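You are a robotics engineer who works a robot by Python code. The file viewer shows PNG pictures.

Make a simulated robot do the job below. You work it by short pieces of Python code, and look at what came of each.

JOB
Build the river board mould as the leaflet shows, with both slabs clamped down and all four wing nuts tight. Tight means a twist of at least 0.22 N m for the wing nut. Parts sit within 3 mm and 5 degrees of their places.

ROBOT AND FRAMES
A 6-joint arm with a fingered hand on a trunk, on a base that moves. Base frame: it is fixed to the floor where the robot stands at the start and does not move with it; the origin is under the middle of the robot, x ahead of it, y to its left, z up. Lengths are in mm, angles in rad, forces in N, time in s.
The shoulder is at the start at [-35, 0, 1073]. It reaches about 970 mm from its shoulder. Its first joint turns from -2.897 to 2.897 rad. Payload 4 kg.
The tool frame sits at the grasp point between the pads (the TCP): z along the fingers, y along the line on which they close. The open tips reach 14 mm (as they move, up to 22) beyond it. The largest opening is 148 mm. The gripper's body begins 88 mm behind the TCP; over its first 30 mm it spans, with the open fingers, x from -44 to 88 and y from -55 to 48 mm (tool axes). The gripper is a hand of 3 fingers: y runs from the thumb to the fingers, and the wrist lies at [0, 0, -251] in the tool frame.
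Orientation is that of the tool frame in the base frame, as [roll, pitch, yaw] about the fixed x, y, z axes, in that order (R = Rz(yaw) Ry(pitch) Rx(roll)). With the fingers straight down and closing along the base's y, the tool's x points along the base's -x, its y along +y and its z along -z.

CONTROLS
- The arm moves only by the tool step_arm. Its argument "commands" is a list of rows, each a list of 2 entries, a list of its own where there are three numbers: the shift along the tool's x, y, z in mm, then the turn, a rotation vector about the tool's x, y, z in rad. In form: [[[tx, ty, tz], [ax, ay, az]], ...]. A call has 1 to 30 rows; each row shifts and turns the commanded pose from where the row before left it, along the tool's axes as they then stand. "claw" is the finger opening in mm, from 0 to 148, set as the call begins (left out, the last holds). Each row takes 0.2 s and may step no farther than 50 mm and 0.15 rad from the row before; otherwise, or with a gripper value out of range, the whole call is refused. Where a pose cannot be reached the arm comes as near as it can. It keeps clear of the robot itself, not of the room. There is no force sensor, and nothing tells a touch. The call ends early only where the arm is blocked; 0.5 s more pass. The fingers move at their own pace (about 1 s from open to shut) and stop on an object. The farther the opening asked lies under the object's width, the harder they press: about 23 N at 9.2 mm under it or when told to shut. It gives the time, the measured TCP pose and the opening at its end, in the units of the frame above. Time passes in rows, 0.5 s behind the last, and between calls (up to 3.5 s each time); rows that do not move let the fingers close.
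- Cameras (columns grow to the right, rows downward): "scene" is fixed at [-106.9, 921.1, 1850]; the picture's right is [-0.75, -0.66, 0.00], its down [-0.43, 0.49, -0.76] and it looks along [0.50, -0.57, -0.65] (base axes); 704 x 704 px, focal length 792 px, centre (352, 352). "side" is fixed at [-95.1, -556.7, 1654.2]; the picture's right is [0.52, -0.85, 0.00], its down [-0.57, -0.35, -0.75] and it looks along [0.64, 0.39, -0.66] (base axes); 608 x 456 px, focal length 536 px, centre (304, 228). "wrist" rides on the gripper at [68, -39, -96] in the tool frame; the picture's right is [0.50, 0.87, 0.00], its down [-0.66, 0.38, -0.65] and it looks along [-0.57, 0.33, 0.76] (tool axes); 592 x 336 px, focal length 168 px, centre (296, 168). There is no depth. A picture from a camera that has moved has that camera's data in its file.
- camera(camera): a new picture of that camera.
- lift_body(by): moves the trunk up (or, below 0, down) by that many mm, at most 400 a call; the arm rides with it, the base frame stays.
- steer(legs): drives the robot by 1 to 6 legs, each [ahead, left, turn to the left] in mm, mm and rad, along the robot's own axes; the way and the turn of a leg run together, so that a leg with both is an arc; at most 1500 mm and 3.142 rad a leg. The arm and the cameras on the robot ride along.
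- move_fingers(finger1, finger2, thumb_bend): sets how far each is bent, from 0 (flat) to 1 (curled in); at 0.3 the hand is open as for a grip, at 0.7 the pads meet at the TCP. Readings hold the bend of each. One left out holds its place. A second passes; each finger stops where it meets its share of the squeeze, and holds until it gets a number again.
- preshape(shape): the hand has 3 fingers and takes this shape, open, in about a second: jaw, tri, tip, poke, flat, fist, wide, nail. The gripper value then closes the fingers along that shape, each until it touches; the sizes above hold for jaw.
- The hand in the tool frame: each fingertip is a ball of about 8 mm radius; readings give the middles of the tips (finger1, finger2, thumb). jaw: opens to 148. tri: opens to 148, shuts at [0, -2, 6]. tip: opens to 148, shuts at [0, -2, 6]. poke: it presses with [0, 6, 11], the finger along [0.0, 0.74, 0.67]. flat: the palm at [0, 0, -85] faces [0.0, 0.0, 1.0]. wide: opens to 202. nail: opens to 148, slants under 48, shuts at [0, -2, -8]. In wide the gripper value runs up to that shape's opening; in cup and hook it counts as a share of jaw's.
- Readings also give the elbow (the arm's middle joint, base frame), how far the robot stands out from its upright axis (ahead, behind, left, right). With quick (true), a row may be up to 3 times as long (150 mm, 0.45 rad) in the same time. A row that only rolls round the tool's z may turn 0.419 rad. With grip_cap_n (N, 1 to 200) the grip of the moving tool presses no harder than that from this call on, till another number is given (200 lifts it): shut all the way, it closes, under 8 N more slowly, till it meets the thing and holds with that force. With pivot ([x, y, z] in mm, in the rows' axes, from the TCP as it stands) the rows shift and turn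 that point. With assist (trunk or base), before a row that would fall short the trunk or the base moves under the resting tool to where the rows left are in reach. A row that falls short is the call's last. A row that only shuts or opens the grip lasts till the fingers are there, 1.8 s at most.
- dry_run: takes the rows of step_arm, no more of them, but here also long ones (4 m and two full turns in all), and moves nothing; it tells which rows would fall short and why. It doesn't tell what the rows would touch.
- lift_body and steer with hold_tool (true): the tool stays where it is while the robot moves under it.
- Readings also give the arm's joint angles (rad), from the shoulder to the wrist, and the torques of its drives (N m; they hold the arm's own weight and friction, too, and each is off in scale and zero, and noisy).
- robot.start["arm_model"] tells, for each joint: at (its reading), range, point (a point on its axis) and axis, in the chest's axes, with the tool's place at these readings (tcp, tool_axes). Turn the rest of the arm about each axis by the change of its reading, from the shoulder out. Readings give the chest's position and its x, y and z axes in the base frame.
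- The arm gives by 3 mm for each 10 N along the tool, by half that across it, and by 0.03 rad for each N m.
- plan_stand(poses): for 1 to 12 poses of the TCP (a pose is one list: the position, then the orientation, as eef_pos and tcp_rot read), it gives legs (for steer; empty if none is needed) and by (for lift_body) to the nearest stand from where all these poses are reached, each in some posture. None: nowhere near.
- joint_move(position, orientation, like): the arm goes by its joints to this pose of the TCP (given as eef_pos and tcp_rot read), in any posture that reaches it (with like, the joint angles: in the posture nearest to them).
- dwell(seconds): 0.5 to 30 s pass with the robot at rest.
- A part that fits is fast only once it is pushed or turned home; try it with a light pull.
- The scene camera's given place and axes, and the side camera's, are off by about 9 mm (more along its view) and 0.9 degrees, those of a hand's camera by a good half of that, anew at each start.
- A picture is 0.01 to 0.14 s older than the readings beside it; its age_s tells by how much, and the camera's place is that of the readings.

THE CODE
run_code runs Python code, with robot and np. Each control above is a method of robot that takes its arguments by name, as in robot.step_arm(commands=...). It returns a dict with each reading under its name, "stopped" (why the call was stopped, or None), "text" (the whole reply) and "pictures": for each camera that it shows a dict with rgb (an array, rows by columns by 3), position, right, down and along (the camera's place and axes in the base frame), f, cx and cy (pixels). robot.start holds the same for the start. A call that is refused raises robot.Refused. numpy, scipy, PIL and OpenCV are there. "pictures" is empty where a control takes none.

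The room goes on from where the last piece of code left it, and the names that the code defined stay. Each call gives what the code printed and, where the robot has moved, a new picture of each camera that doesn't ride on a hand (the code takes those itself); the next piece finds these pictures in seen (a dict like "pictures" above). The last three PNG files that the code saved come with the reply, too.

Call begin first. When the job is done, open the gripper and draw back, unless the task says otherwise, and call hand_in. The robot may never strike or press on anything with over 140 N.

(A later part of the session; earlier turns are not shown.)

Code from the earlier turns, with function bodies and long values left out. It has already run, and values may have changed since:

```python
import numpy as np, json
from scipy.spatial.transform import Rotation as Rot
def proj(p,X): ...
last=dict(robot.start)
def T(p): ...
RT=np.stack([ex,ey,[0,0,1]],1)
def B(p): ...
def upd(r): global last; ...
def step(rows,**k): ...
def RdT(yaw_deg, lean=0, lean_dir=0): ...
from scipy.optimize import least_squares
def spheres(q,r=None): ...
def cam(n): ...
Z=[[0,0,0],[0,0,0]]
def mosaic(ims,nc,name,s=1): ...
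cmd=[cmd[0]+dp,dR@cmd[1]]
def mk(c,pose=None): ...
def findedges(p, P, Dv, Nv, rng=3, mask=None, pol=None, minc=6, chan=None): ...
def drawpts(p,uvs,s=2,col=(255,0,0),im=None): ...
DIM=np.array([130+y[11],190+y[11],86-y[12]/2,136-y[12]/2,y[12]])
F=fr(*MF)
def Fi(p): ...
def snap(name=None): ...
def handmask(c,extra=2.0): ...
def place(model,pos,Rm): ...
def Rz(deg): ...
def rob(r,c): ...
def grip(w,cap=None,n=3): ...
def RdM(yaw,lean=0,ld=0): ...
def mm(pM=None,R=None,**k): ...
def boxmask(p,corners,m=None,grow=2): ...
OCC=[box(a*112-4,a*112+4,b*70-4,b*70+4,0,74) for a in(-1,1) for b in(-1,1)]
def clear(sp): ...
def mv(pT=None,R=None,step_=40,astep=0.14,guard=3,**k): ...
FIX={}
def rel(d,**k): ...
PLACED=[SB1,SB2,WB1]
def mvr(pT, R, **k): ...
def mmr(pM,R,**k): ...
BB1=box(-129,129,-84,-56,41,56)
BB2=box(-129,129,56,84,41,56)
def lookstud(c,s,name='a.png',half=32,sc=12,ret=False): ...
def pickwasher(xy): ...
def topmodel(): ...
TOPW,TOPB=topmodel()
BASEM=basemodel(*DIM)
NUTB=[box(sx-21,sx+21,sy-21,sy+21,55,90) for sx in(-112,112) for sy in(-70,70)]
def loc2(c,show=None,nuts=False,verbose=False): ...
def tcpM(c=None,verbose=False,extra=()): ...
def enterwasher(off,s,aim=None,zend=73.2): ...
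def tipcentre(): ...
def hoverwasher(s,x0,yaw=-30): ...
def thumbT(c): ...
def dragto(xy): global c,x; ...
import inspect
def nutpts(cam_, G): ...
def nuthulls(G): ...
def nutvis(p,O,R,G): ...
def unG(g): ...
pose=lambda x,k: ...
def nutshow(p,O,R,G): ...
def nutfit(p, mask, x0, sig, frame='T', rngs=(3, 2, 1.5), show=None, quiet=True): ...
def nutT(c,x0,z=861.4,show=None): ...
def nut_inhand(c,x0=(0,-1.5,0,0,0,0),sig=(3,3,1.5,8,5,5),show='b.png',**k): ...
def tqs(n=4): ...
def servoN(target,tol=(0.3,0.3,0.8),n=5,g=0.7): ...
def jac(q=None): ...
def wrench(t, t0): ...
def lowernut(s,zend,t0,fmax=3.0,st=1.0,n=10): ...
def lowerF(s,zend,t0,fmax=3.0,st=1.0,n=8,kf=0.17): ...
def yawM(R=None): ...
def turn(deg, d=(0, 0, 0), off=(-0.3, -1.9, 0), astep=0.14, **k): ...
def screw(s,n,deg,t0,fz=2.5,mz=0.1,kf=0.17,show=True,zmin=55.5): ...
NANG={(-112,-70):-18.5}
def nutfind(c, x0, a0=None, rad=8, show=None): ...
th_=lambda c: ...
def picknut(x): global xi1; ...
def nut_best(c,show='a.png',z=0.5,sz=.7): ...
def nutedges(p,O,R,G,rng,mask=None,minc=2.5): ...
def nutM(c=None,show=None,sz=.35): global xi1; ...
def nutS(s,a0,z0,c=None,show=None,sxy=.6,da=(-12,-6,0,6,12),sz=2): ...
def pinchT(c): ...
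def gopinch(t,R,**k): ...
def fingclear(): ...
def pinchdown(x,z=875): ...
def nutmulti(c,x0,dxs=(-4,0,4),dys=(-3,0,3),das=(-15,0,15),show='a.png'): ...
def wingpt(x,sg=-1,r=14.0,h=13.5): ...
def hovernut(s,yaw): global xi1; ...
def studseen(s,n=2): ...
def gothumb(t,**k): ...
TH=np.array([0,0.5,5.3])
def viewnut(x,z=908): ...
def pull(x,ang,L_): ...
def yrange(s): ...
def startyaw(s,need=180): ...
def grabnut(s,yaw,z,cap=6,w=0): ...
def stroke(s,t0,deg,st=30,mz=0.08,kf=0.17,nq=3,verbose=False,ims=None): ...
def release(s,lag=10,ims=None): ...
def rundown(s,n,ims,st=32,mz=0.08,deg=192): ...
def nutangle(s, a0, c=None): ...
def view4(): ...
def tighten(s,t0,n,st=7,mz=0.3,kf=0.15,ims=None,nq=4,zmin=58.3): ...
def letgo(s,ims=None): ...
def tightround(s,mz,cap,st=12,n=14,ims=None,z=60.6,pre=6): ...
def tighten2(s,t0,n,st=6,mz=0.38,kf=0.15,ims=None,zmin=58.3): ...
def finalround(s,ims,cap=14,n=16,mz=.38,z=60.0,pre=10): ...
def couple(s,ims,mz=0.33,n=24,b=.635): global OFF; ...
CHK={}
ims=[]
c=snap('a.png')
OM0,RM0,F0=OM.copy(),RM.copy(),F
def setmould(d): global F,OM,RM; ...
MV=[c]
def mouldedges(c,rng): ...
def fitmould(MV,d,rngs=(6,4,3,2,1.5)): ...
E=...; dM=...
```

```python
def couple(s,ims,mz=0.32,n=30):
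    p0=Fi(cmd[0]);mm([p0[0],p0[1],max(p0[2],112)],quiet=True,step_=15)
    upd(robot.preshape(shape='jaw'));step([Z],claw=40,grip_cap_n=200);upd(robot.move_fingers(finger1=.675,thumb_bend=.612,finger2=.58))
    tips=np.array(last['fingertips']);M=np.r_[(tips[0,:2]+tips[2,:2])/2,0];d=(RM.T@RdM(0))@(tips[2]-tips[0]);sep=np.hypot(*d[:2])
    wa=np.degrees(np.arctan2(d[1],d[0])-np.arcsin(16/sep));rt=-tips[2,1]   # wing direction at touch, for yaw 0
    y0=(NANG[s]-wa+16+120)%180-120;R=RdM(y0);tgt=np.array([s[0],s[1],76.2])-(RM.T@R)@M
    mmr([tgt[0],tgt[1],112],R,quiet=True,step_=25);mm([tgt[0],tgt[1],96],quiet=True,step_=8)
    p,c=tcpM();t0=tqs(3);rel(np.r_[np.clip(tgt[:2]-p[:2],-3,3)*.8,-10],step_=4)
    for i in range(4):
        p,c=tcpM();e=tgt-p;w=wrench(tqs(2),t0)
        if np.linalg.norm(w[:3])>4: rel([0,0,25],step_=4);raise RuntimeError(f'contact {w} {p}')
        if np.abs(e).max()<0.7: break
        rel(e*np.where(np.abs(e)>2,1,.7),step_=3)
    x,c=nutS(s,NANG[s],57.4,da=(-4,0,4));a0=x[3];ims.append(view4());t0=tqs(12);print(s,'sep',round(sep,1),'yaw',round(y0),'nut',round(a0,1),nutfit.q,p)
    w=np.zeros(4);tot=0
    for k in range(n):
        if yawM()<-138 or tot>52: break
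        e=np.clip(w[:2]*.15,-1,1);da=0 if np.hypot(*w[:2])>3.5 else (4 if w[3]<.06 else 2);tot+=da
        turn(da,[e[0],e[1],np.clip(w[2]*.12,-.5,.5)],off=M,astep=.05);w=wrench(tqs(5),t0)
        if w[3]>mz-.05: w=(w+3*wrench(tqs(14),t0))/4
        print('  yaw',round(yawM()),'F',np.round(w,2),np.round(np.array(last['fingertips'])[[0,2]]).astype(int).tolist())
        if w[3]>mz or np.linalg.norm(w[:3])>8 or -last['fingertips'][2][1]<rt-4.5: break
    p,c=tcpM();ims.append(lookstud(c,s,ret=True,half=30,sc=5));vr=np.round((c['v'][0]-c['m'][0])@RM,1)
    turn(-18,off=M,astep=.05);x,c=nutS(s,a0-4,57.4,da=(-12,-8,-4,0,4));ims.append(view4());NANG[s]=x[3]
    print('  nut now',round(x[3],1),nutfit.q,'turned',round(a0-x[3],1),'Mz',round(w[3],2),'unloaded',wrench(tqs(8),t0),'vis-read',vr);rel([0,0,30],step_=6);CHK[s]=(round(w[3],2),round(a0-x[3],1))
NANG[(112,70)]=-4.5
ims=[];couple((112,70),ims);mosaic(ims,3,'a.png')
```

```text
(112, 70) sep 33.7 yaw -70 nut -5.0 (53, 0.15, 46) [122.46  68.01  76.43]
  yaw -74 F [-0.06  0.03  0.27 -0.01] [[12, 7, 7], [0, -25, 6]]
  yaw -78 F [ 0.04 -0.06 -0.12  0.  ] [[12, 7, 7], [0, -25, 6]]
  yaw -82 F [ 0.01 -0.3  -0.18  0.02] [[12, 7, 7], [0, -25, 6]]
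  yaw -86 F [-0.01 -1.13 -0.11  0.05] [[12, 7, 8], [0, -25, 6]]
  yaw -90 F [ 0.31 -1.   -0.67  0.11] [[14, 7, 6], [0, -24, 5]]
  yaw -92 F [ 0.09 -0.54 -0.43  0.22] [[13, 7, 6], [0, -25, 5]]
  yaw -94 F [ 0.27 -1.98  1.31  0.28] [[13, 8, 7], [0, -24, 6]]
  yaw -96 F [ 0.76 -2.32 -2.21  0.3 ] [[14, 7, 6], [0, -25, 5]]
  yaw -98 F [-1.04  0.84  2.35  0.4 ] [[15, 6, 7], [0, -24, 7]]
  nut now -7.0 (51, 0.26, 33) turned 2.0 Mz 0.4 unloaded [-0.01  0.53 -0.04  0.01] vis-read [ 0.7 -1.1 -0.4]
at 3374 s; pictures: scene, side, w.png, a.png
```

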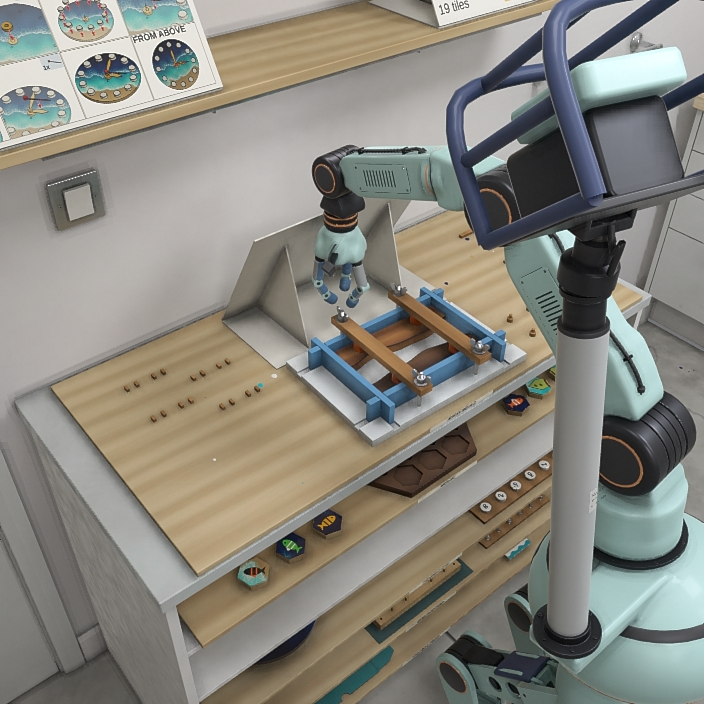

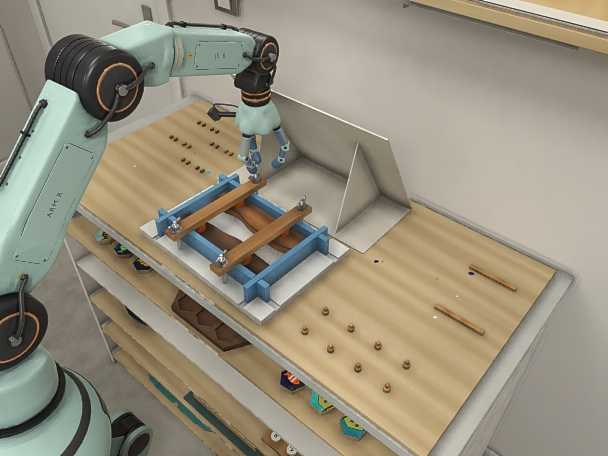

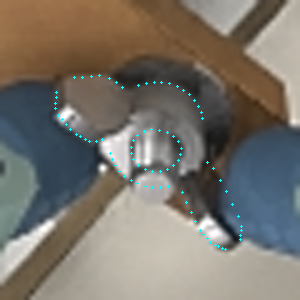

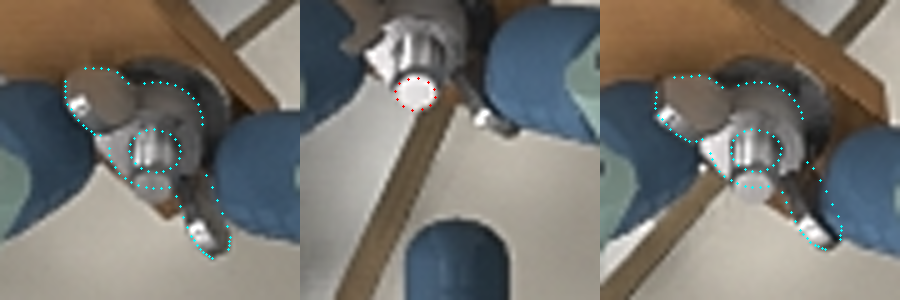

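```python
ims=[];couple((112,-70),ims,mz=.33);couple((-112,-70),ims,mz=.33);mosaic(ims,3,'a.png');print(CHK)
```

```text
(112, -70) sep 33.8 yaw -52 nut 17.2 (53, 0.12, 46) [122.7  -69.17  75.98]
  yaw -56 F [-0.07  0.09 -0.18 -0.02] [[12, 7, 6], [0, -25, 6]]
  yaw -60 F [-0.18  0.87 -0.29  0.01] [[11, 5, 6], [0, -25, 6]]
  yaw -64 F [-0.19  0.13 -0.36  0.06] [[12, 8, 5], [0, -25, 4]]
  yaw -66 F [-0.   -0.07 -1.01  0.1 ] [[12, 8, 5], [0, -24, 5]]
  yaw -68 F [ 0.06 -0.44  0.88  0.16] [[12, 7, 7], [0, -24, 6]]
  yaw -70 F [ 1.18 -0.32 -2.    0.22] [[14, 7, 6], [0, -25, 5]]
  yaw -72 F [ 0.24 -1.17 -1.2   0.23] [[14, 6, 6], [0, -26, 6]]
  yaw -74 F [-1.68 -1.11 -0.51  0.36] [[14, 7, 7], [0, -24, 7]]
  nut now 15.4 (49, 0.19, 38) turned 1.9 Mz 0.36 unloaded [ 0.07  0.02 -0.25  0.01] vis-read [0.5 0.1 0.3]
(-112, -70) sep 34.4 yaw -50 nut 17.4 (52, 0.19, 34) [-101.29  -68.51   76.38]
  yaw -54 F [ 0.17 -0.01 -0.12  0.  ] [[12, 7, 6], [-1, -25, 6]]
  yaw -58 F [ 0.09  0.03 -0.06 -0.  ] [[12, 7, 6], [-1, -25, 6]]
  yaw -62 F [ 0.24 -0.45 -0.49  0.05] [[11, 5, 5], [0, -25, 7]]
  yaw -66 F [ 2.4  -2.99 -0.33  0.16] [[12, 9, 7], [0, -24, 5]]
  yaw -66 F [ 1.56 -0.83 -1.37  0.14] [[13, 8, 7], [1, -26, 7]]
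  yaw -68 F [ 0.28 -1.28  0.34  0.16] [[12, 5, 5], [0, -24, 6]]
  yaw -70 F [ 1.4   0.01 -1.74  0.19] [[12, 13, 7], [0, -25, 6]]
  yaw -72 F [ 2.98 -3.82 -0.14  0.18] [[16, 1, 5], [0, -22, 6]]
  yaw -72 F [ 0.19 -2.53 -1.32  0.18] [[14, 6, 5], [0, -15, 1]]
  nut now 17.3 (47, 0.15, 40) turned 0.0 Mz 0.18 unloaded [ 0.07 -0.04 -0.24  0.01] vis-read [ 0.3 -1.  -0.2]
{(-112, 70): (np.float64(0.35), np.float64(8.5)), (112, 70): (np.float64(0.4), np.float64(2.0)), (112, -70): (np.float64(0.36), np.float64(1.9)), (-112, -70): (np.float64(0.18), np.float64(0.0))}
at 3477 s; pictures: scene, side, w.png, a.png
```

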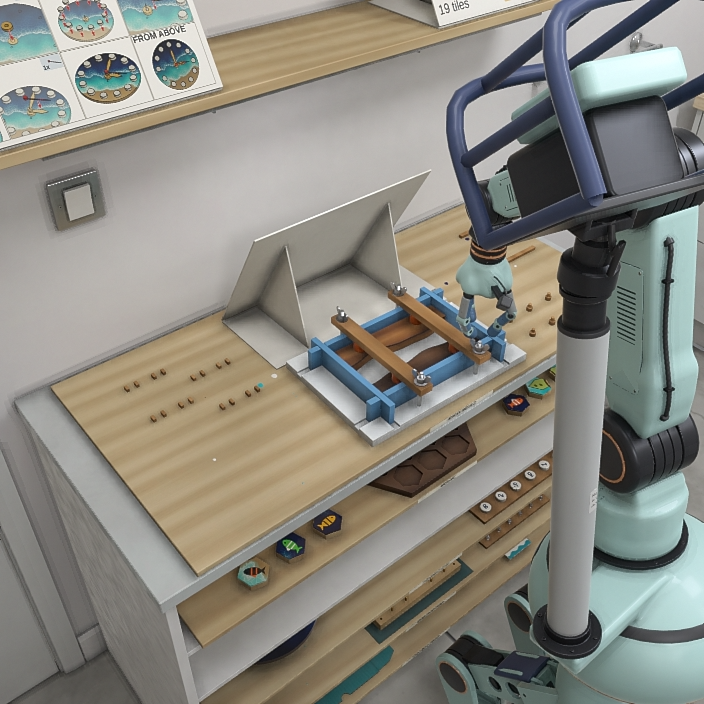

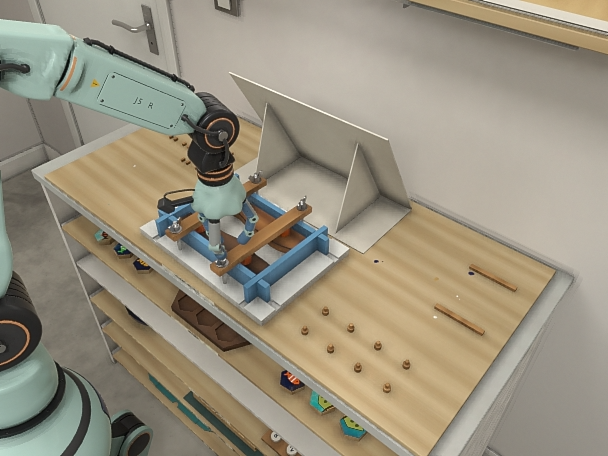

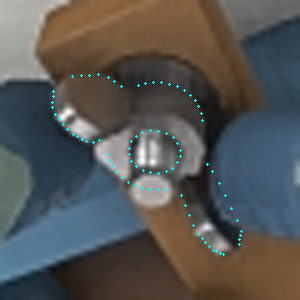

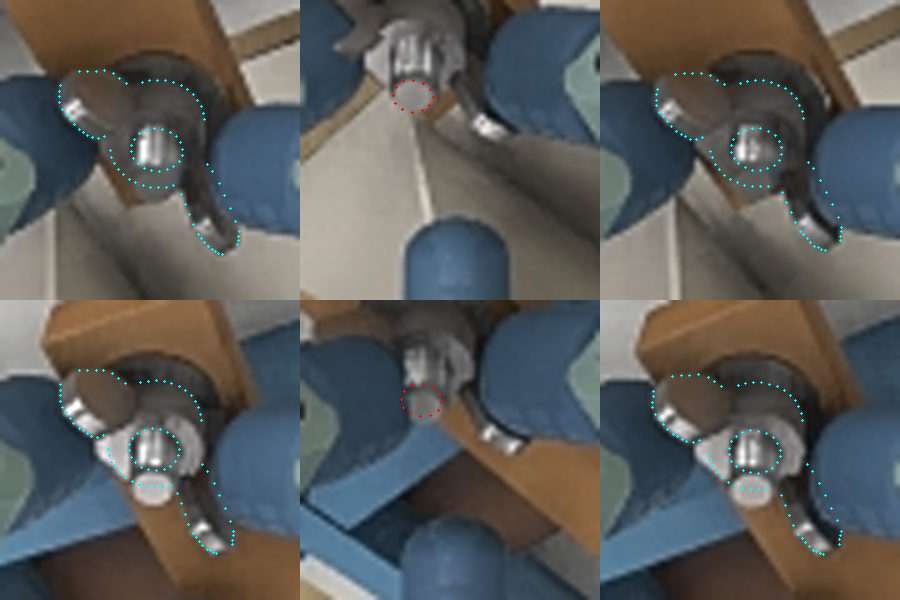

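```python
src=inspect.getsource(couple).replace('def couple(s,ims,mz=0.32,n=30):','def couple(s,ims,mz=0.32,n=30,b1=.675,bt=.612,zc=76.2):').replace('finger1=.675,thumb_bend=.612','finger1=b1,thumb_bend=bt').replace('s[1],76.2]','s[1],zc]');exec(src)
ims=[];couple((-112,-70),ims,mz=.33,b1=.69,bt=.607,zc=75.6);mosaic(ims,3,'a.png');print(CHK)
```

```text
(-112, -70) sep 32.9 yaw -45 nut 17.3 (50, 0.14, 43) [-101.03  -65.6    75.97]
  yaw -49 F [-0.14 -0.11 -0.09 -0.03] [[9, 5, 6], [0, -26, 6]]
  yaw -53 F [-0.26  2.64 -0.57 -0.  ] [[9, 6, 6], [0, -26, 6]]
  yaw -57 F [ 0.    0.41 -0.46  0.03] [[9, 5, 6], [0, -29, 4]]
  yaw -61 F [-1.31  0.42  0.05  0.07] [[9, 5, 7], [0, -27, 7]]
  yaw -63 F [0.17 0.01 0.5  0.16] [[10, 5, 6], [0, -27, 7]]
  yaw -65 F [ 0.2  -1.42 -0.87  0.21] [[10, 6, 6], [0, -27, 7]]
  yaw -67 F [-0.32 -2.11 -0.29  0.38] [[12, 6, 7], [0, -27, 7]]
  nut now 17.3 (53, 0.18, 43) turned 0.0 Mz 0.38 unloaded [ 0.07  0.49 -0.23  0.02] vis-read [ 0.8 -0.1 -0.1]
{(-112, 70): (np.float64(0.35), np.float64(8.5)), (112, 70): (np.float64(0.4), np.float64(2.0)), (112, -70): (np.float64(0.36), np.float64(1.9)), (-112, -70): (np.float64(0.38), np.float64(0.0))}
at 3526 s; pictures: scene, side, w.png, a.png
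```

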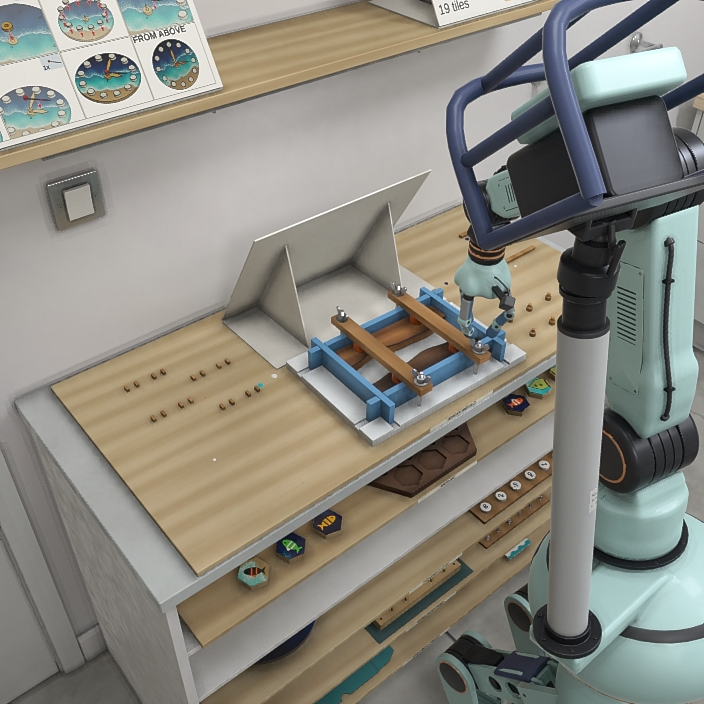

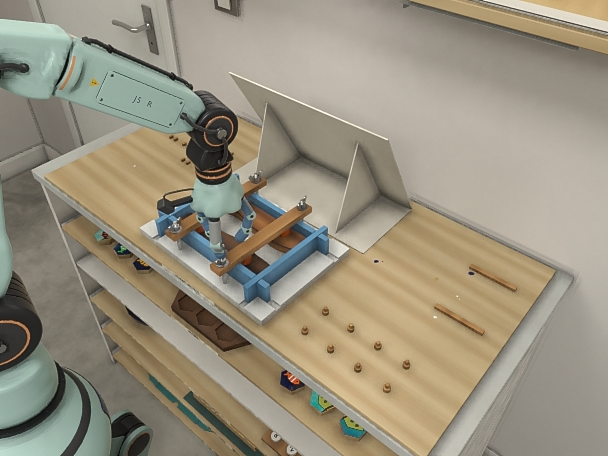

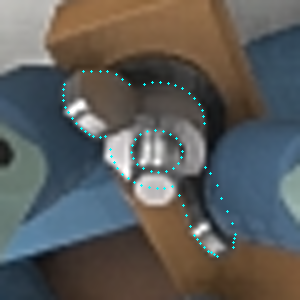

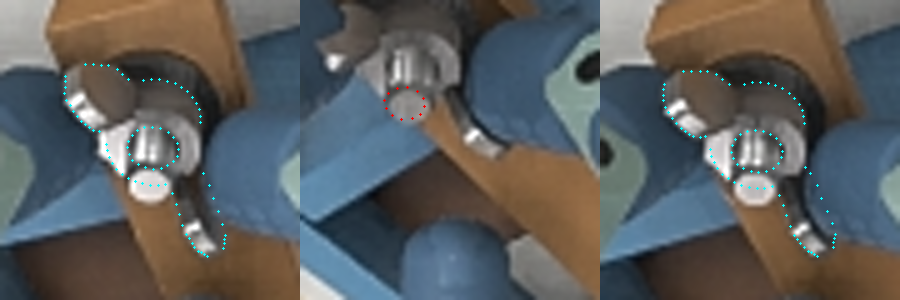

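```python
ims=[];couple((-112,70),ims,mz=.34,b1=.69,bt=.607,zc=75.6);mosaic(ims,3,'a.png');print(CHK,NANG)
```

```text
(-112, 70) sep 33.7 yaw -48 nut 14.8 (49, 0.12, 41) [-100.66   73.96   75.59]
  yaw -52 F [ 0.13  0.06 -0.02  0.01] [[9, 5, 5], [0, -27, 7]]
  yaw -56 F [-0.22  0.44  0.36  0.  ] [[8, 5, 5], [0, -27, 7]]
  yaw -60 F [-0.05 -0.24  0.55  0.04] [[9, 4, 6], [0, -27, 7]]
  yaw -64 F [-0.44 -0.43  0.53  0.09] [[9, 6, 6], [0, -26, 6]]
  yaw -66 F [-0.61  1.55  0.58  0.13] [[10, 6, 7], [1, -26, 6]]
  yaw -68 F [-1.65  0.58  0.52  0.17] [[10, 6, 7], [1, -26, 6]]
  yaw -70 F [-0.15 -3.02 -0.42  0.34] [[11, 7, 6], [0, -26, 6]]
  nut now 14.4 (49, 0.11, 43) turned 0.4 Mz 0.34 unloaded [-0.14  0.12  0.29 -0.01] vis-read [ 0.3 -0.8  1.2]
{(-112, 70): (np.float64(0.34), np.float64(0.4)), (112, 70): (np.float64(0.4), np.float64(2.0)), (112, -70): (np.float64(0.36), np.float64(1.9)), (-112, -70): (np.float64(0.38), np.float64(0.0))} {(-112, -70): np.float64(17.275647217725457), (112, -70): np.float64(15.355444343224399), (112, 70): np.float64(-6.999373396302863), (-112, 70): np.float64(14.425019550380869)}
at 3575 s; pictures: scene, side, w.png, a.png
```

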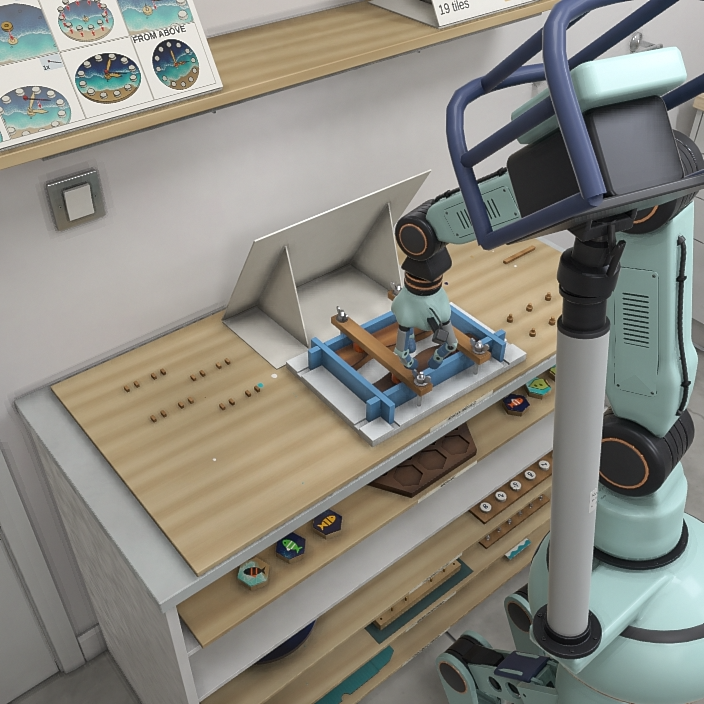

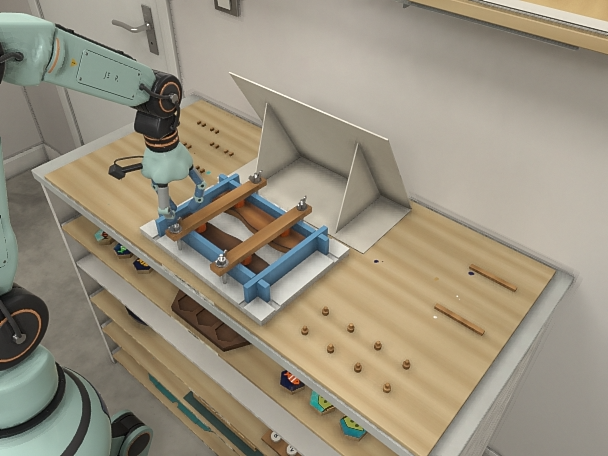

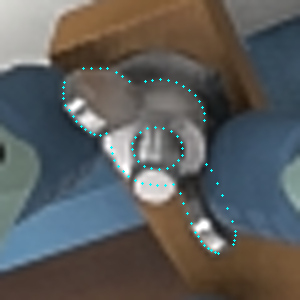

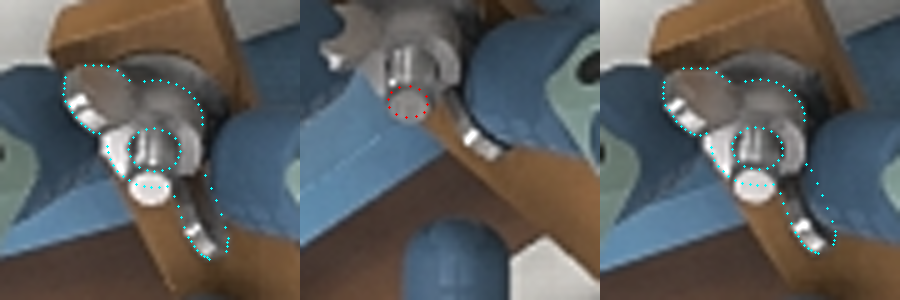

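```python
p0=Fi(cmd[0]);mm([p0[0],p0[1],150],quiet=True);upd(robot.preshape(shape='jaw'));grip(0,30)
mvr([500,-190,1030],RdT(0),quiet=True)
print(DIM,[np.round([b.min(0),b.max(0)]).tolist() for b in PLACED],BASEM[0].min(0),BASEM[0].max(0))
def basefix(pics,d0,occl=True,show=None):
    d=np.array(d0,float)
    for rng in (3,2,1.5):
        o_=OM0+RM0@np.array([d[0],d[1],0]);r_=RM0@Rz(d[2]);E=[]
        for n in ('scene','side'):
            p=dict(FIX[n]);p['rgb']=pics[n];m=np.zeros(p['rgb'].shape[:2],bool)
            for b_ in list(PLACED)+[BB1,BB2]+list(NUTB): m=boxmask(p,np.array(b_)@r_.T+o_,m,grow=2)
            P,D_,N=BASEM[:3];k=(np.abs(P[:,0])>np.abs(P[:,0]).max()-.5)|(np.abs(P[:,1])>np.abs(P[:,1]).max()-.5);k&=P[:,2]>-1
            P,D_,N=P[k],D_[k],N[k];i,uv,nn=findedges(p,*place((P,D_,N),o_,r_),rng,m,minc=5);E.append((p,P[i],uv,nn))
        def f(d):
            o_=OM0+RM0@np.array([d[0],d[1],0]);r_=RM0@Rz(d[2])
            return np.concatenate([rob(np.sum((proj(p,P@r_.T+o_)-uv)*n,1)/0.2,1.5 if rng<2.5 else 4) for p,P,uv,n in E])
        r=least_squares(f,d);d=r.x
    print('base',d,[len(e[1]) for e in E],round(np.median(abs(r.fun))*.2,2))
    if show:
        ims=[]
        for p,P,uv,n in E:
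            c0=proj(p,OM0).astype(int);im=drawpts(p,proj(p,P@r_.T+o_),3);ims.append(im[3*c0[1]-300:3*c0[1]+300,3*c0[0]-400:3*c0[0]+400])
        mosaic(ims,2,show)
    return d
dS=basefix({n:robot.start['pictures'][n]['rgb'] for n in ('scene','side')},[0,0,0],show='b.png')
dN=basefix({n:cam(n)['rgb'] for n in ('scene','side')},dM,show='a.png');print('moved',dN-dS)
```

```text
grip 40.8 [[6.7, 2.7, 6.8], [-6.6, 2.2, 7.0], [-0.1, -52.0, 6.2]] 
[130.01 190.01  79.23 129.23  13.55] [[[20.0, -132.0, 0.0], [82.0, 132.0, 21.0]], [[-82.0, -132.0, 0.0], [-18.0, 132.0, 21.0]], [[80.0, -165.0, 0.0], [92.0, 165.0, 40.0]], [[-92.0, -165.0, 0.0], [-80.0, 165.0, 40.0]], [[-115.0, -142.0, 0.0], [115.0, -130.0, 40.0]], [[-115.0, 130.0, 0.0], [115.0, 142.0, 40.0]], [[-70.0, 56.0, 19.0], [-43.0, 83.0, 41.0]], [[42.0, 56.0, 19.0], [69.0, 83.0, 41.0]], [[42.0, -83.0, 19.0], [69.0, -56.0, 41.0]], [[-69.0, -83.0, 19.0], [-42.0, -56.0, 41.0]], [[-129.0, -84.0, 41.0], [129.0, -56.0, 56.0]], [[-129.0, 56.0, 41.0], [129.0, 84.0, 56.0]]] [-130.01 -190.01    0.  ] [130.01 190.01   0.  ]
base [-0.11 -0.01  0.  ] [63, 63] 0.04
base [ 2.46 -4.38 -1.62] [63, 56] 0.04
moved [ 2.57 -4.37 -1.63]
at 3586 s; pictures: scene, side, b.png, a.png
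```

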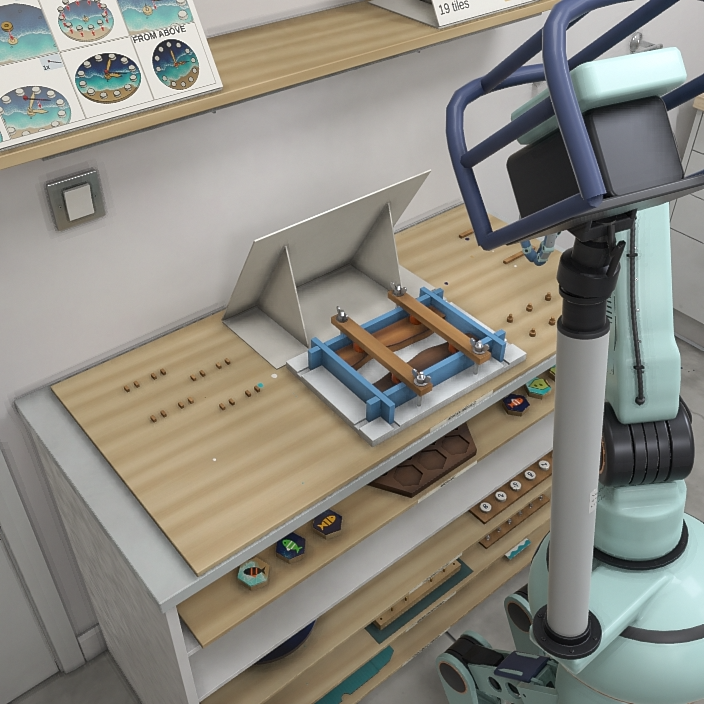

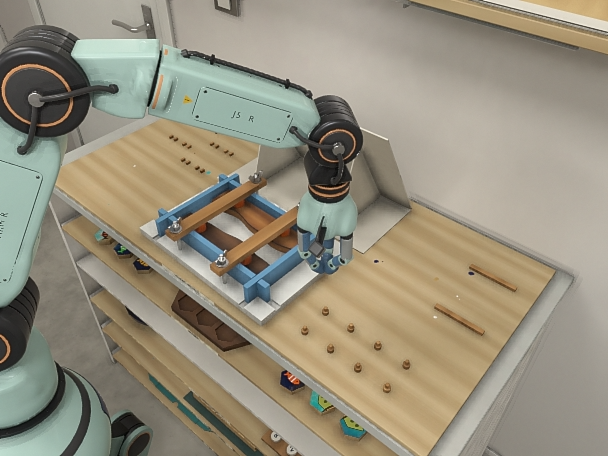

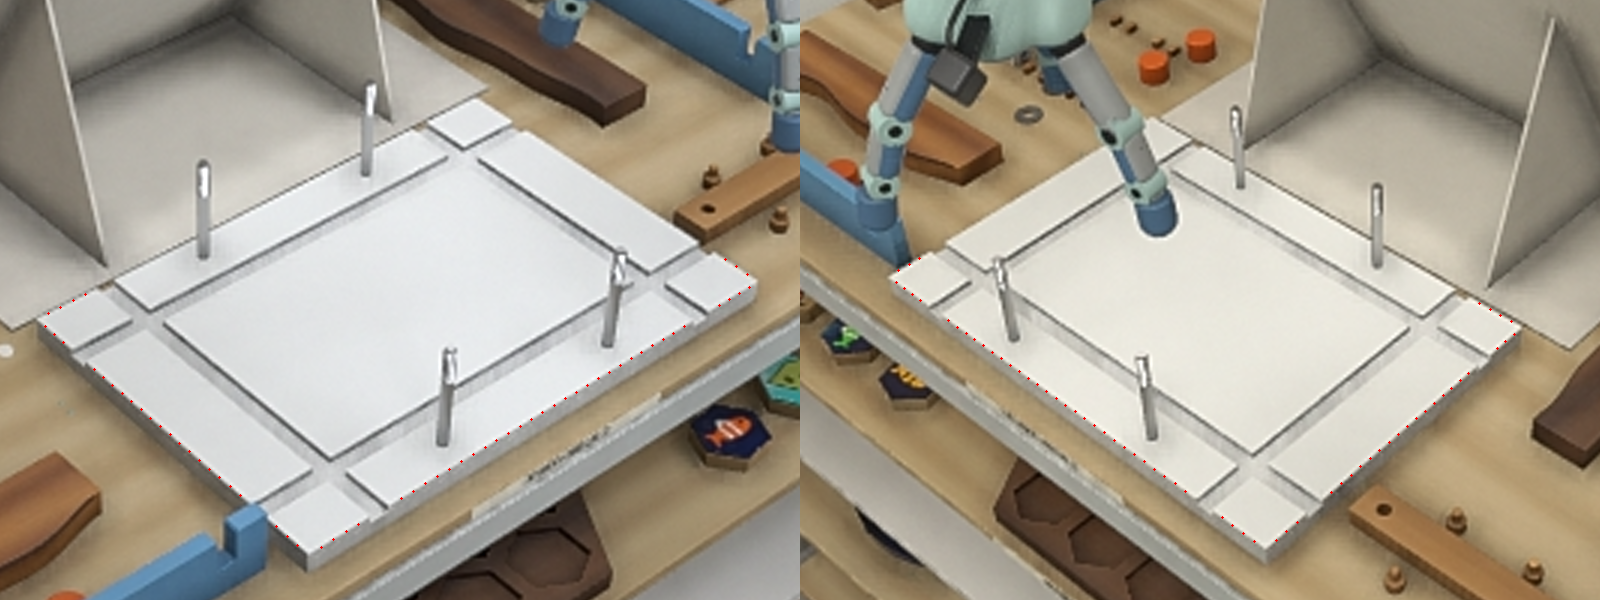

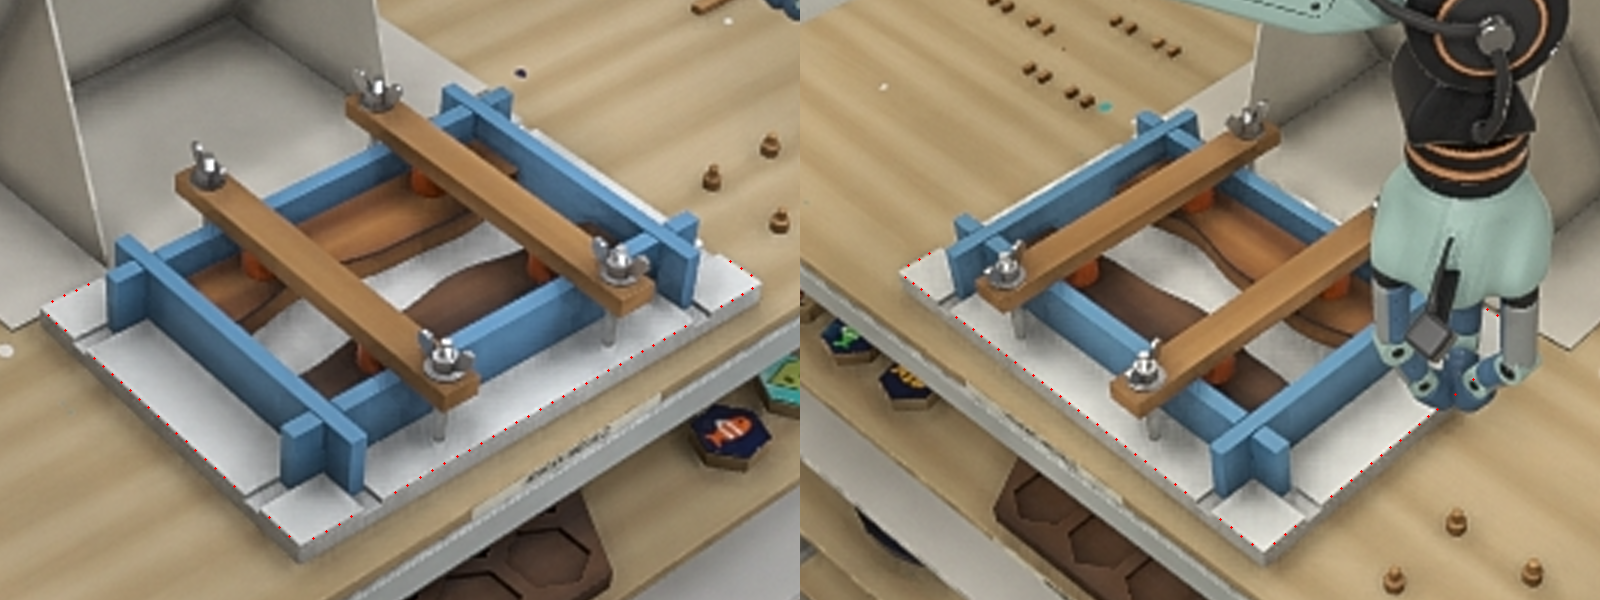

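```python
grip(0,20,n=4)
mv([560,100,1030],RdT(25),quiet=True);mm([116,175,110],RdM(25),quiet=True);mm([116,175,50],quiet=True,step_=8)
p,c=tcpM(verbose=True);rel([116-p[0],175-p[1],-24],step_=5);p,c=tcpM(snap('a.png'),verbose=True);print(p,last['fingertips'],clear(spheres(np.array(last['joint angles']))))
```

```text
grip 0.2 [[5.3, 2.2, 7.1], [-4.7, 3.5, 6.6], [-0.3, -6.0, 5.1]] 
loc2 [-1.3  -0.89  0.38  1.58 -1.06 -1.84] [0, 53, 23] med 0.138 tcp [116.94 172.05  48.25]
loc2 [-0.67 -0.33  0.65  1.09 -1.64 -2.96] [0, 44, 21] med 0.14 tcp [116.98 174.78  24.87]
[116.98 174.78  24.87] [[5.3, 2.2, 7.1], [-4.7, 3.5, 6.6], [-0.3, -6.0, 5.1]] {'card': (12, 'hand-251'), 'wall': (203, 'hand-251'), 'shelf': (153, 'fore')}
at 3594 s; pictures: scene, side, a.png
```

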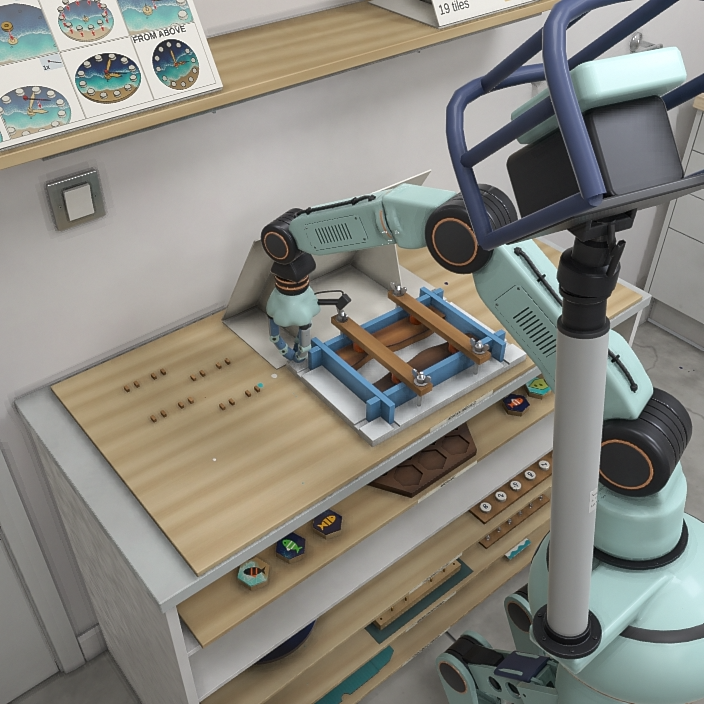

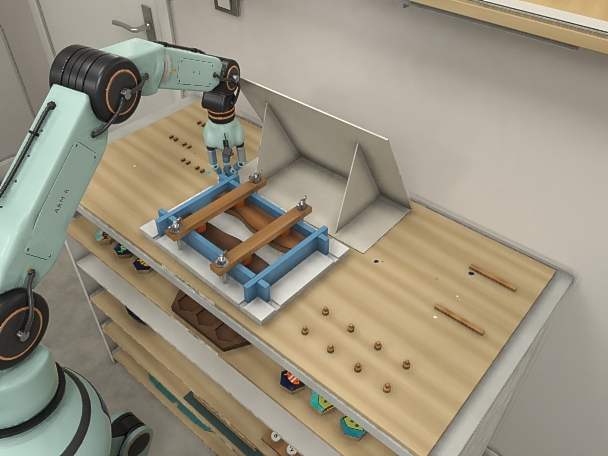

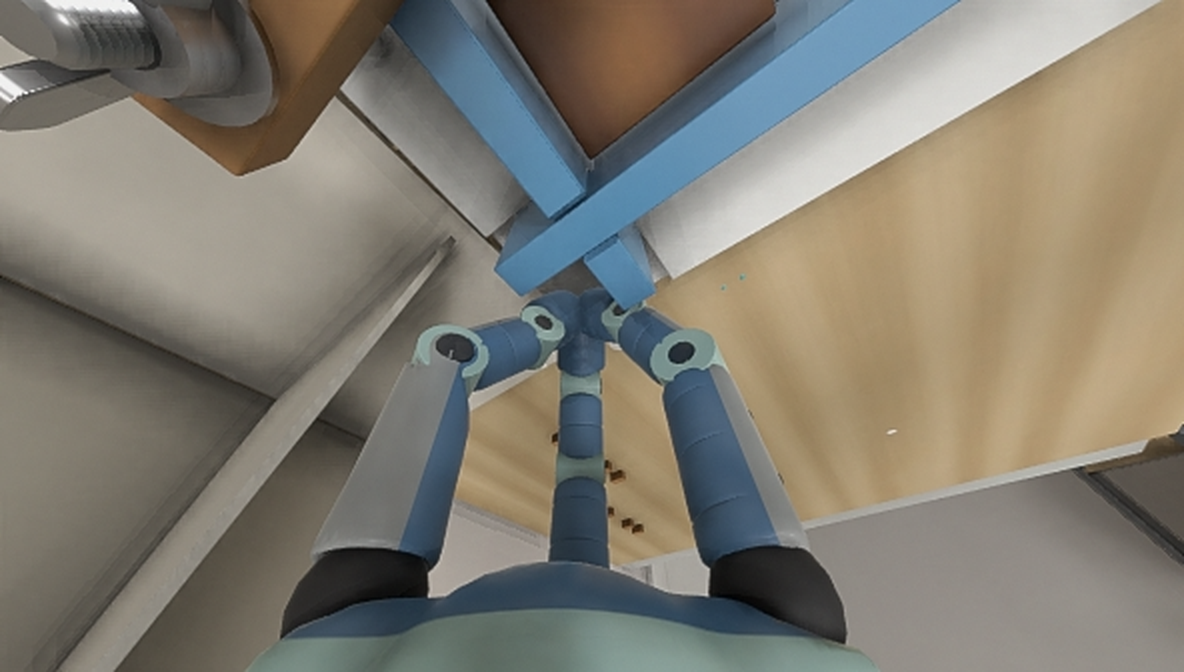

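```python
rel([1,2,-6],step_=3);t0=tqs(5)
for k in range(14):
    rel([0,0,-1.2],step_=2);w=wrench(tqs(2),t0);print(round(Fi(cmd[0])[2],1),w,last['fingertips'])
    if w[2]>19 or np.hypot(*w[:2])>6: break
def basenow(d0): return basefix({n:cam(n)['rgb'] for n in ('scene','side')},d0)
d=basenow(dN)
if w[2]>15 and np.hypot(*w[:2])<6:
    for k in range(6):
        e=dS-d;need=np.array([e[0]-np.radians(e[2])*177,e[1]+np.radians(e[2])*118]);L_=np.linalg.norm(need)
        if L_<0.8: break
        rel(np.r_[need/L_*min(2.2,L_),np.clip((w[2]-20)*.2,-1,1)],step_=1);w=wrench(tqs(2),t0);print('need',need,'F',w,last['fingertips']);d=basenow(d)
        if np.linalg.norm(w[:3])>38: break
```

```text
18.8 [-0.09  0.05  0.16 -0.03] [[5.3, 2.2, 7.1], [-4.7, 3.5, 6.6], [-0.3, -6.0, 5.1]]
17.6 [ 0.49  0.18  2.58 -0.  ] [[5.3, 2.2, 7.1], [-4.7, 3.5, 6.6], [-0.3, -6.0, 5.1]]
16.4 [ 0.53  0.36  5.18 -0.01] [[5.3, 2.2, 7.1], [-4.7, 3.5, 6.6], [-0.3, -6.0, 5.1]]
15.2 [-0.22  0.06  9.06 -0.02] [[5.3, 2.2, 7.1], [-4.7, 3.5, 6.6], [-0.3, -6.0, 5.1]]
14.0 [-0.35  0.11 11.67 -0.01] [[5.3, 2.2, 7.1], [-5.2, 2.0, 6.9], [-0.7, -7.2, 5.3]]
12.8 [-0.24  0.23 13.7  -0.01] [[5.3, 2.2, 7.1], [-5.2, 2.0, 6.9], [0.3, -7.7, 5.9]]
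11.6 [-0.62  0.26 16.54  0.01] [[5.3, 2.2, 7.1], [-5.2, 2.0, 6.9], [0.3, -7.7, 5.9]]
10.4 [-0.84  0.32 19.12 -0.03] [[5.3, 2.2, 7.1], [-5.2, 2.0, 6.9], [0.3, -7.7, 5.9]]
base [ 2.35 -4.42 -1.61] [60, 63] 0.06
need [-7.45  7.74] F [ 1.94 -1.27 21.29 -0.03] [[5.4, 2.0, 6.5], [-5.0, 2.0, 6.0], [0.3, -7.7, 5.9]]
base [ 2.32 -4.4  -1.61] [60, 63] 0.05
need [-7.4   7.71] F [ 5.76 -4.05 20.55 -0.01] [[4.8, 1.3, 6.4], [-5.0, 1.2, 5.7], [0.3, -8.1, 6.5]]
base [ 2.3  -4.37 -1.6 ] [58, 63] 0.06
need [-7.36  7.67] F [ 6.13 -5.05 20.72  0.01] [[4.8, 1.3, 6.4], [-5.0, 1.2, 5.7], [0.3, -8.1, 6.5]]
base [ 2.29 -4.35 -1.59] [59, 63] 0.06
need [-7.32  7.63] F [ 4.79 -6.68 20.29 -0.01] [[4.8, 1.3, 6.4], [-5.0, 1.2, 5.7], [0.3, -8.1, 6.5]]
base [ 2.28 -4.33 -1.6 ] [62, 63] 0.07
need [-7.33  7.61] F [ 4.77 -6.91 20.62 -0.03] [[4.8, 1.3, 6.4], [-5.0, 1.2, 5.7], [0.3, -8.1, 6.5]]
base [ 2.26 -4.32 -1.58] [62, 63] 0.06
need [-7.26  7.58] F [ 3.83 -6.05 18.64  0.01] [[4.8, 1.3, 6.4], [-5.0, 1.2, 5.7], [0.3, -8.1, 6.5]]
base [ 2.24 -4.29 -1.58] [63, 63] 0.06
at 3611 s; pictures: scene, side
```

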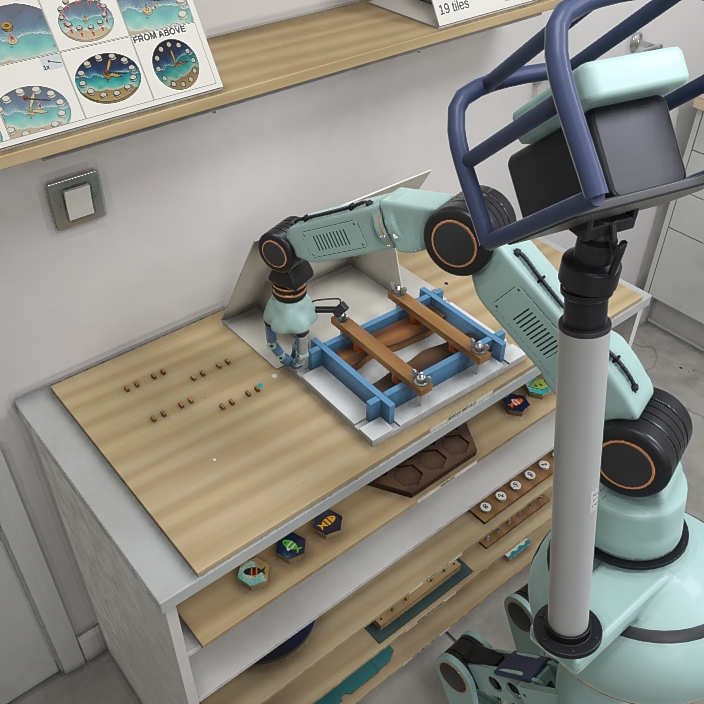

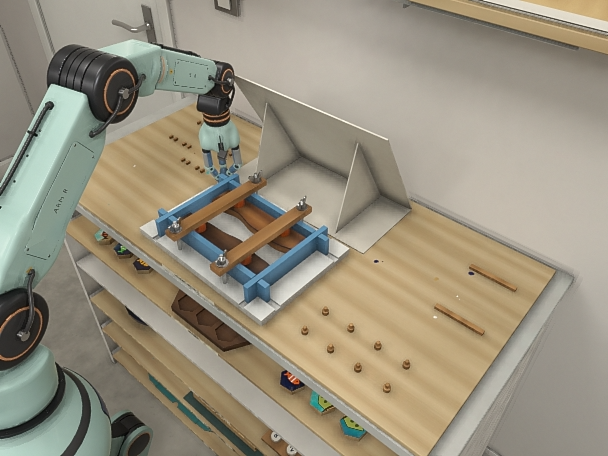

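```python
rel([1,-1,9],step_=3);rel([6,0,12],step_=4);rel([0,0,80],step_=15)
mm([60,100,150],quiet=True);upd(robot.preshape(shape='poke'))
def ballto(pm,**k): return mm(np.array(pm,float)-(RM.T@cmd[1])@TH,quiet=True,**k)
mm([105,-205,130],RdM(0),quiet=True);ballto([112,-207,40],step_=15)
p,c=tcpM(verbose=True);t0=tqs(4);ballto([112,-207,10],step_=8);print(wrench(tqs(2),t0));ballto([112,-207,-4.5],step_=4)
p,c=tcpM(snap('a.png'),verbose=True);print(Fi(c['v'][0]+c['v'][1]@TH),wrench(tqs(3),t0));d=basenow(d)
```

```text
loc2 [-0.95 -1.45  0.75  1.63  0.7  -1.44] [57, 50, 13] med 0.176 tcp [ 110.26 -209.29   43.95]
[ 0.11 -0.15 -0.05 -0.02]
loc2 [-0.46 -1.2   0.44  1.35 -0.8   0.29] [31, 35, 8] med 0.191 tcp [ 109.75 -209.6    -0.65]
[ 109.74 -209.09   -5.95] [-0.47 -0.96  2.3   0.  ]
base [ 2.38 -4.35 -1.62] [63, 61] 0.04
at 3627 s; pictures: scene, side, a.png
```

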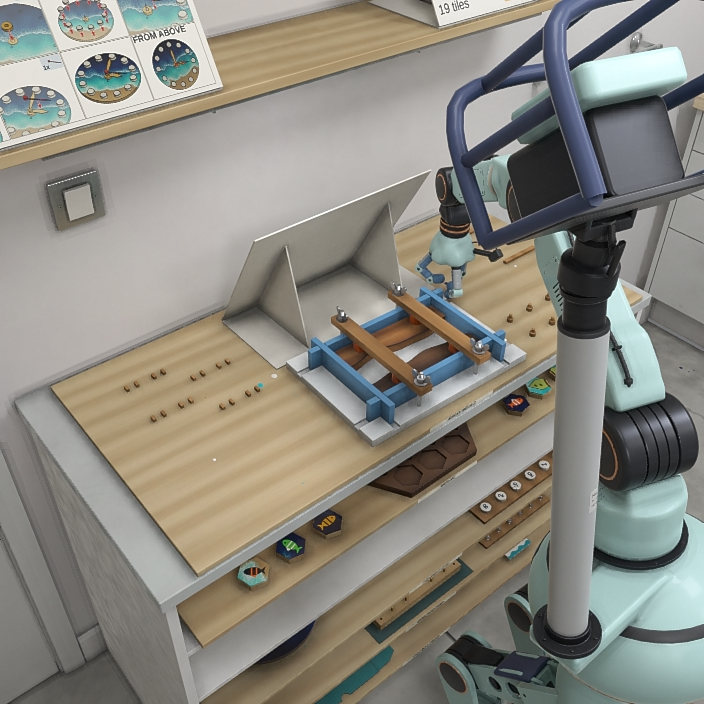

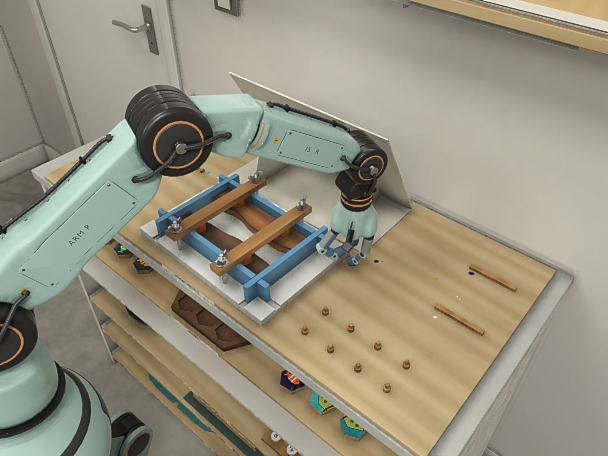

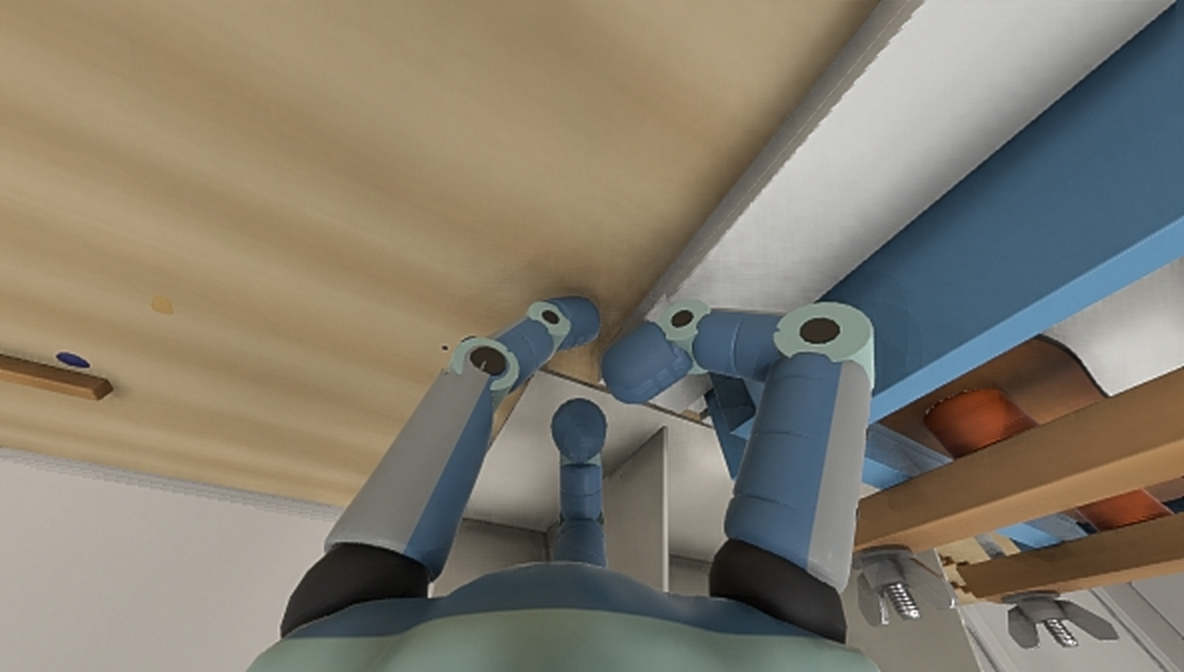

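```python
mm(Fi(cmd[0])+[3,0,2],RdM(22),quiet=True,step_=3);t0=tqs(4)
rel([0,8,0],step_=3)
for k in range(14):
    w=wrench(tqs(2),t0);d=basenow(d);print(Fi(cmd[0]),w,last['fingertips'][2])
    if d[1]>dS[1]-0.5 or np.linalg.norm(w[:3])>24: break
    rel([0,1.5 if d[1]<-1.5 else 1,0],step_=1)
rel([0,-10,0],step_=3);d=basenow(d);rel([0,0,50],step_=10)
```

```text
base [ 2.37 -4.34 -1.62] [63, 62] 0.05
[ 115.  -199.5    2.8] [ 0.08 -0.13  0.21  0.06] [0.1, 0.3, 6.0]
base [ 2.37 -4.33 -1.61] [63, 59] 0.05
[ 115.  -198.     2.8] [0.26 0.21 0.28 0.02] [0.1, 0.3, 6.0]
base [ 2.37 -4.35 -1.62] [63, 60] 0.05
[ 115.  -196.5    2.8] [-0.16  0.26  0.57  0.02] [0.1, 0.3, 6.0]
base [ 2.37 -4.33 -1.62] [63, 60] 0.05
[ 115.  -195.     2.8] [ 0.08 -0.26 -0.08  0.03] [0.1, 0.3, 6.0]
base [ 2.36 -4.33 -1.62] [63, 59] 0.05
[ 115.  -193.5    2.8] [-0.05 -2.1   0.75  0.02] [-0.6, -1.2, 5.9]
base [ 2.36 -4.33 -1.62] [63, 59] 0.05
[ 115.  -192.     2.8] [-0.07 -4.42  1.5  -0.01] [-0.1, -0.8, 7.0]
base [ 2.37 -4.3  -1.62] [63, 58] 0.05
[ 115.  -190.5    2.8] [-1.25 -8.25  0.7  -0.01] [-0.1, -0.8, 7.0]
base [ 2.31 -3.57 -1.52] [63, 58] 0.05
[ 115.  -189.     2.8] [  0.22 -10.89   0.03   0.02] [-0.2, -1.2, 6.0]
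base [ 2.05 -1.31 -1.23] [63, 60] 0.06
[ 115.  -187.5    2.8] [  0.57 -11.09  -0.11   0.01] [-0.3, 0.4, 5.9]
base [ 2.09 -1.14 -1.2 ] [63, 62] 0.05
[ 115.  -186.5    2.8] [  1.2  -11.91   0.69   0.01] [-0.6, 0.4, 6.7]
base [ 1.84 -0.23 -1.09] [63, 61] 0.06
[ 115.  -185.5    2.8] [  2.01 -11.04   0.17   0.03] [-0.6, 0.4, 6.7]
base [ 1.89 -0.29 -1.1 ] [63, 60] 0.05
at 3645 s; pictures: scene, side
```

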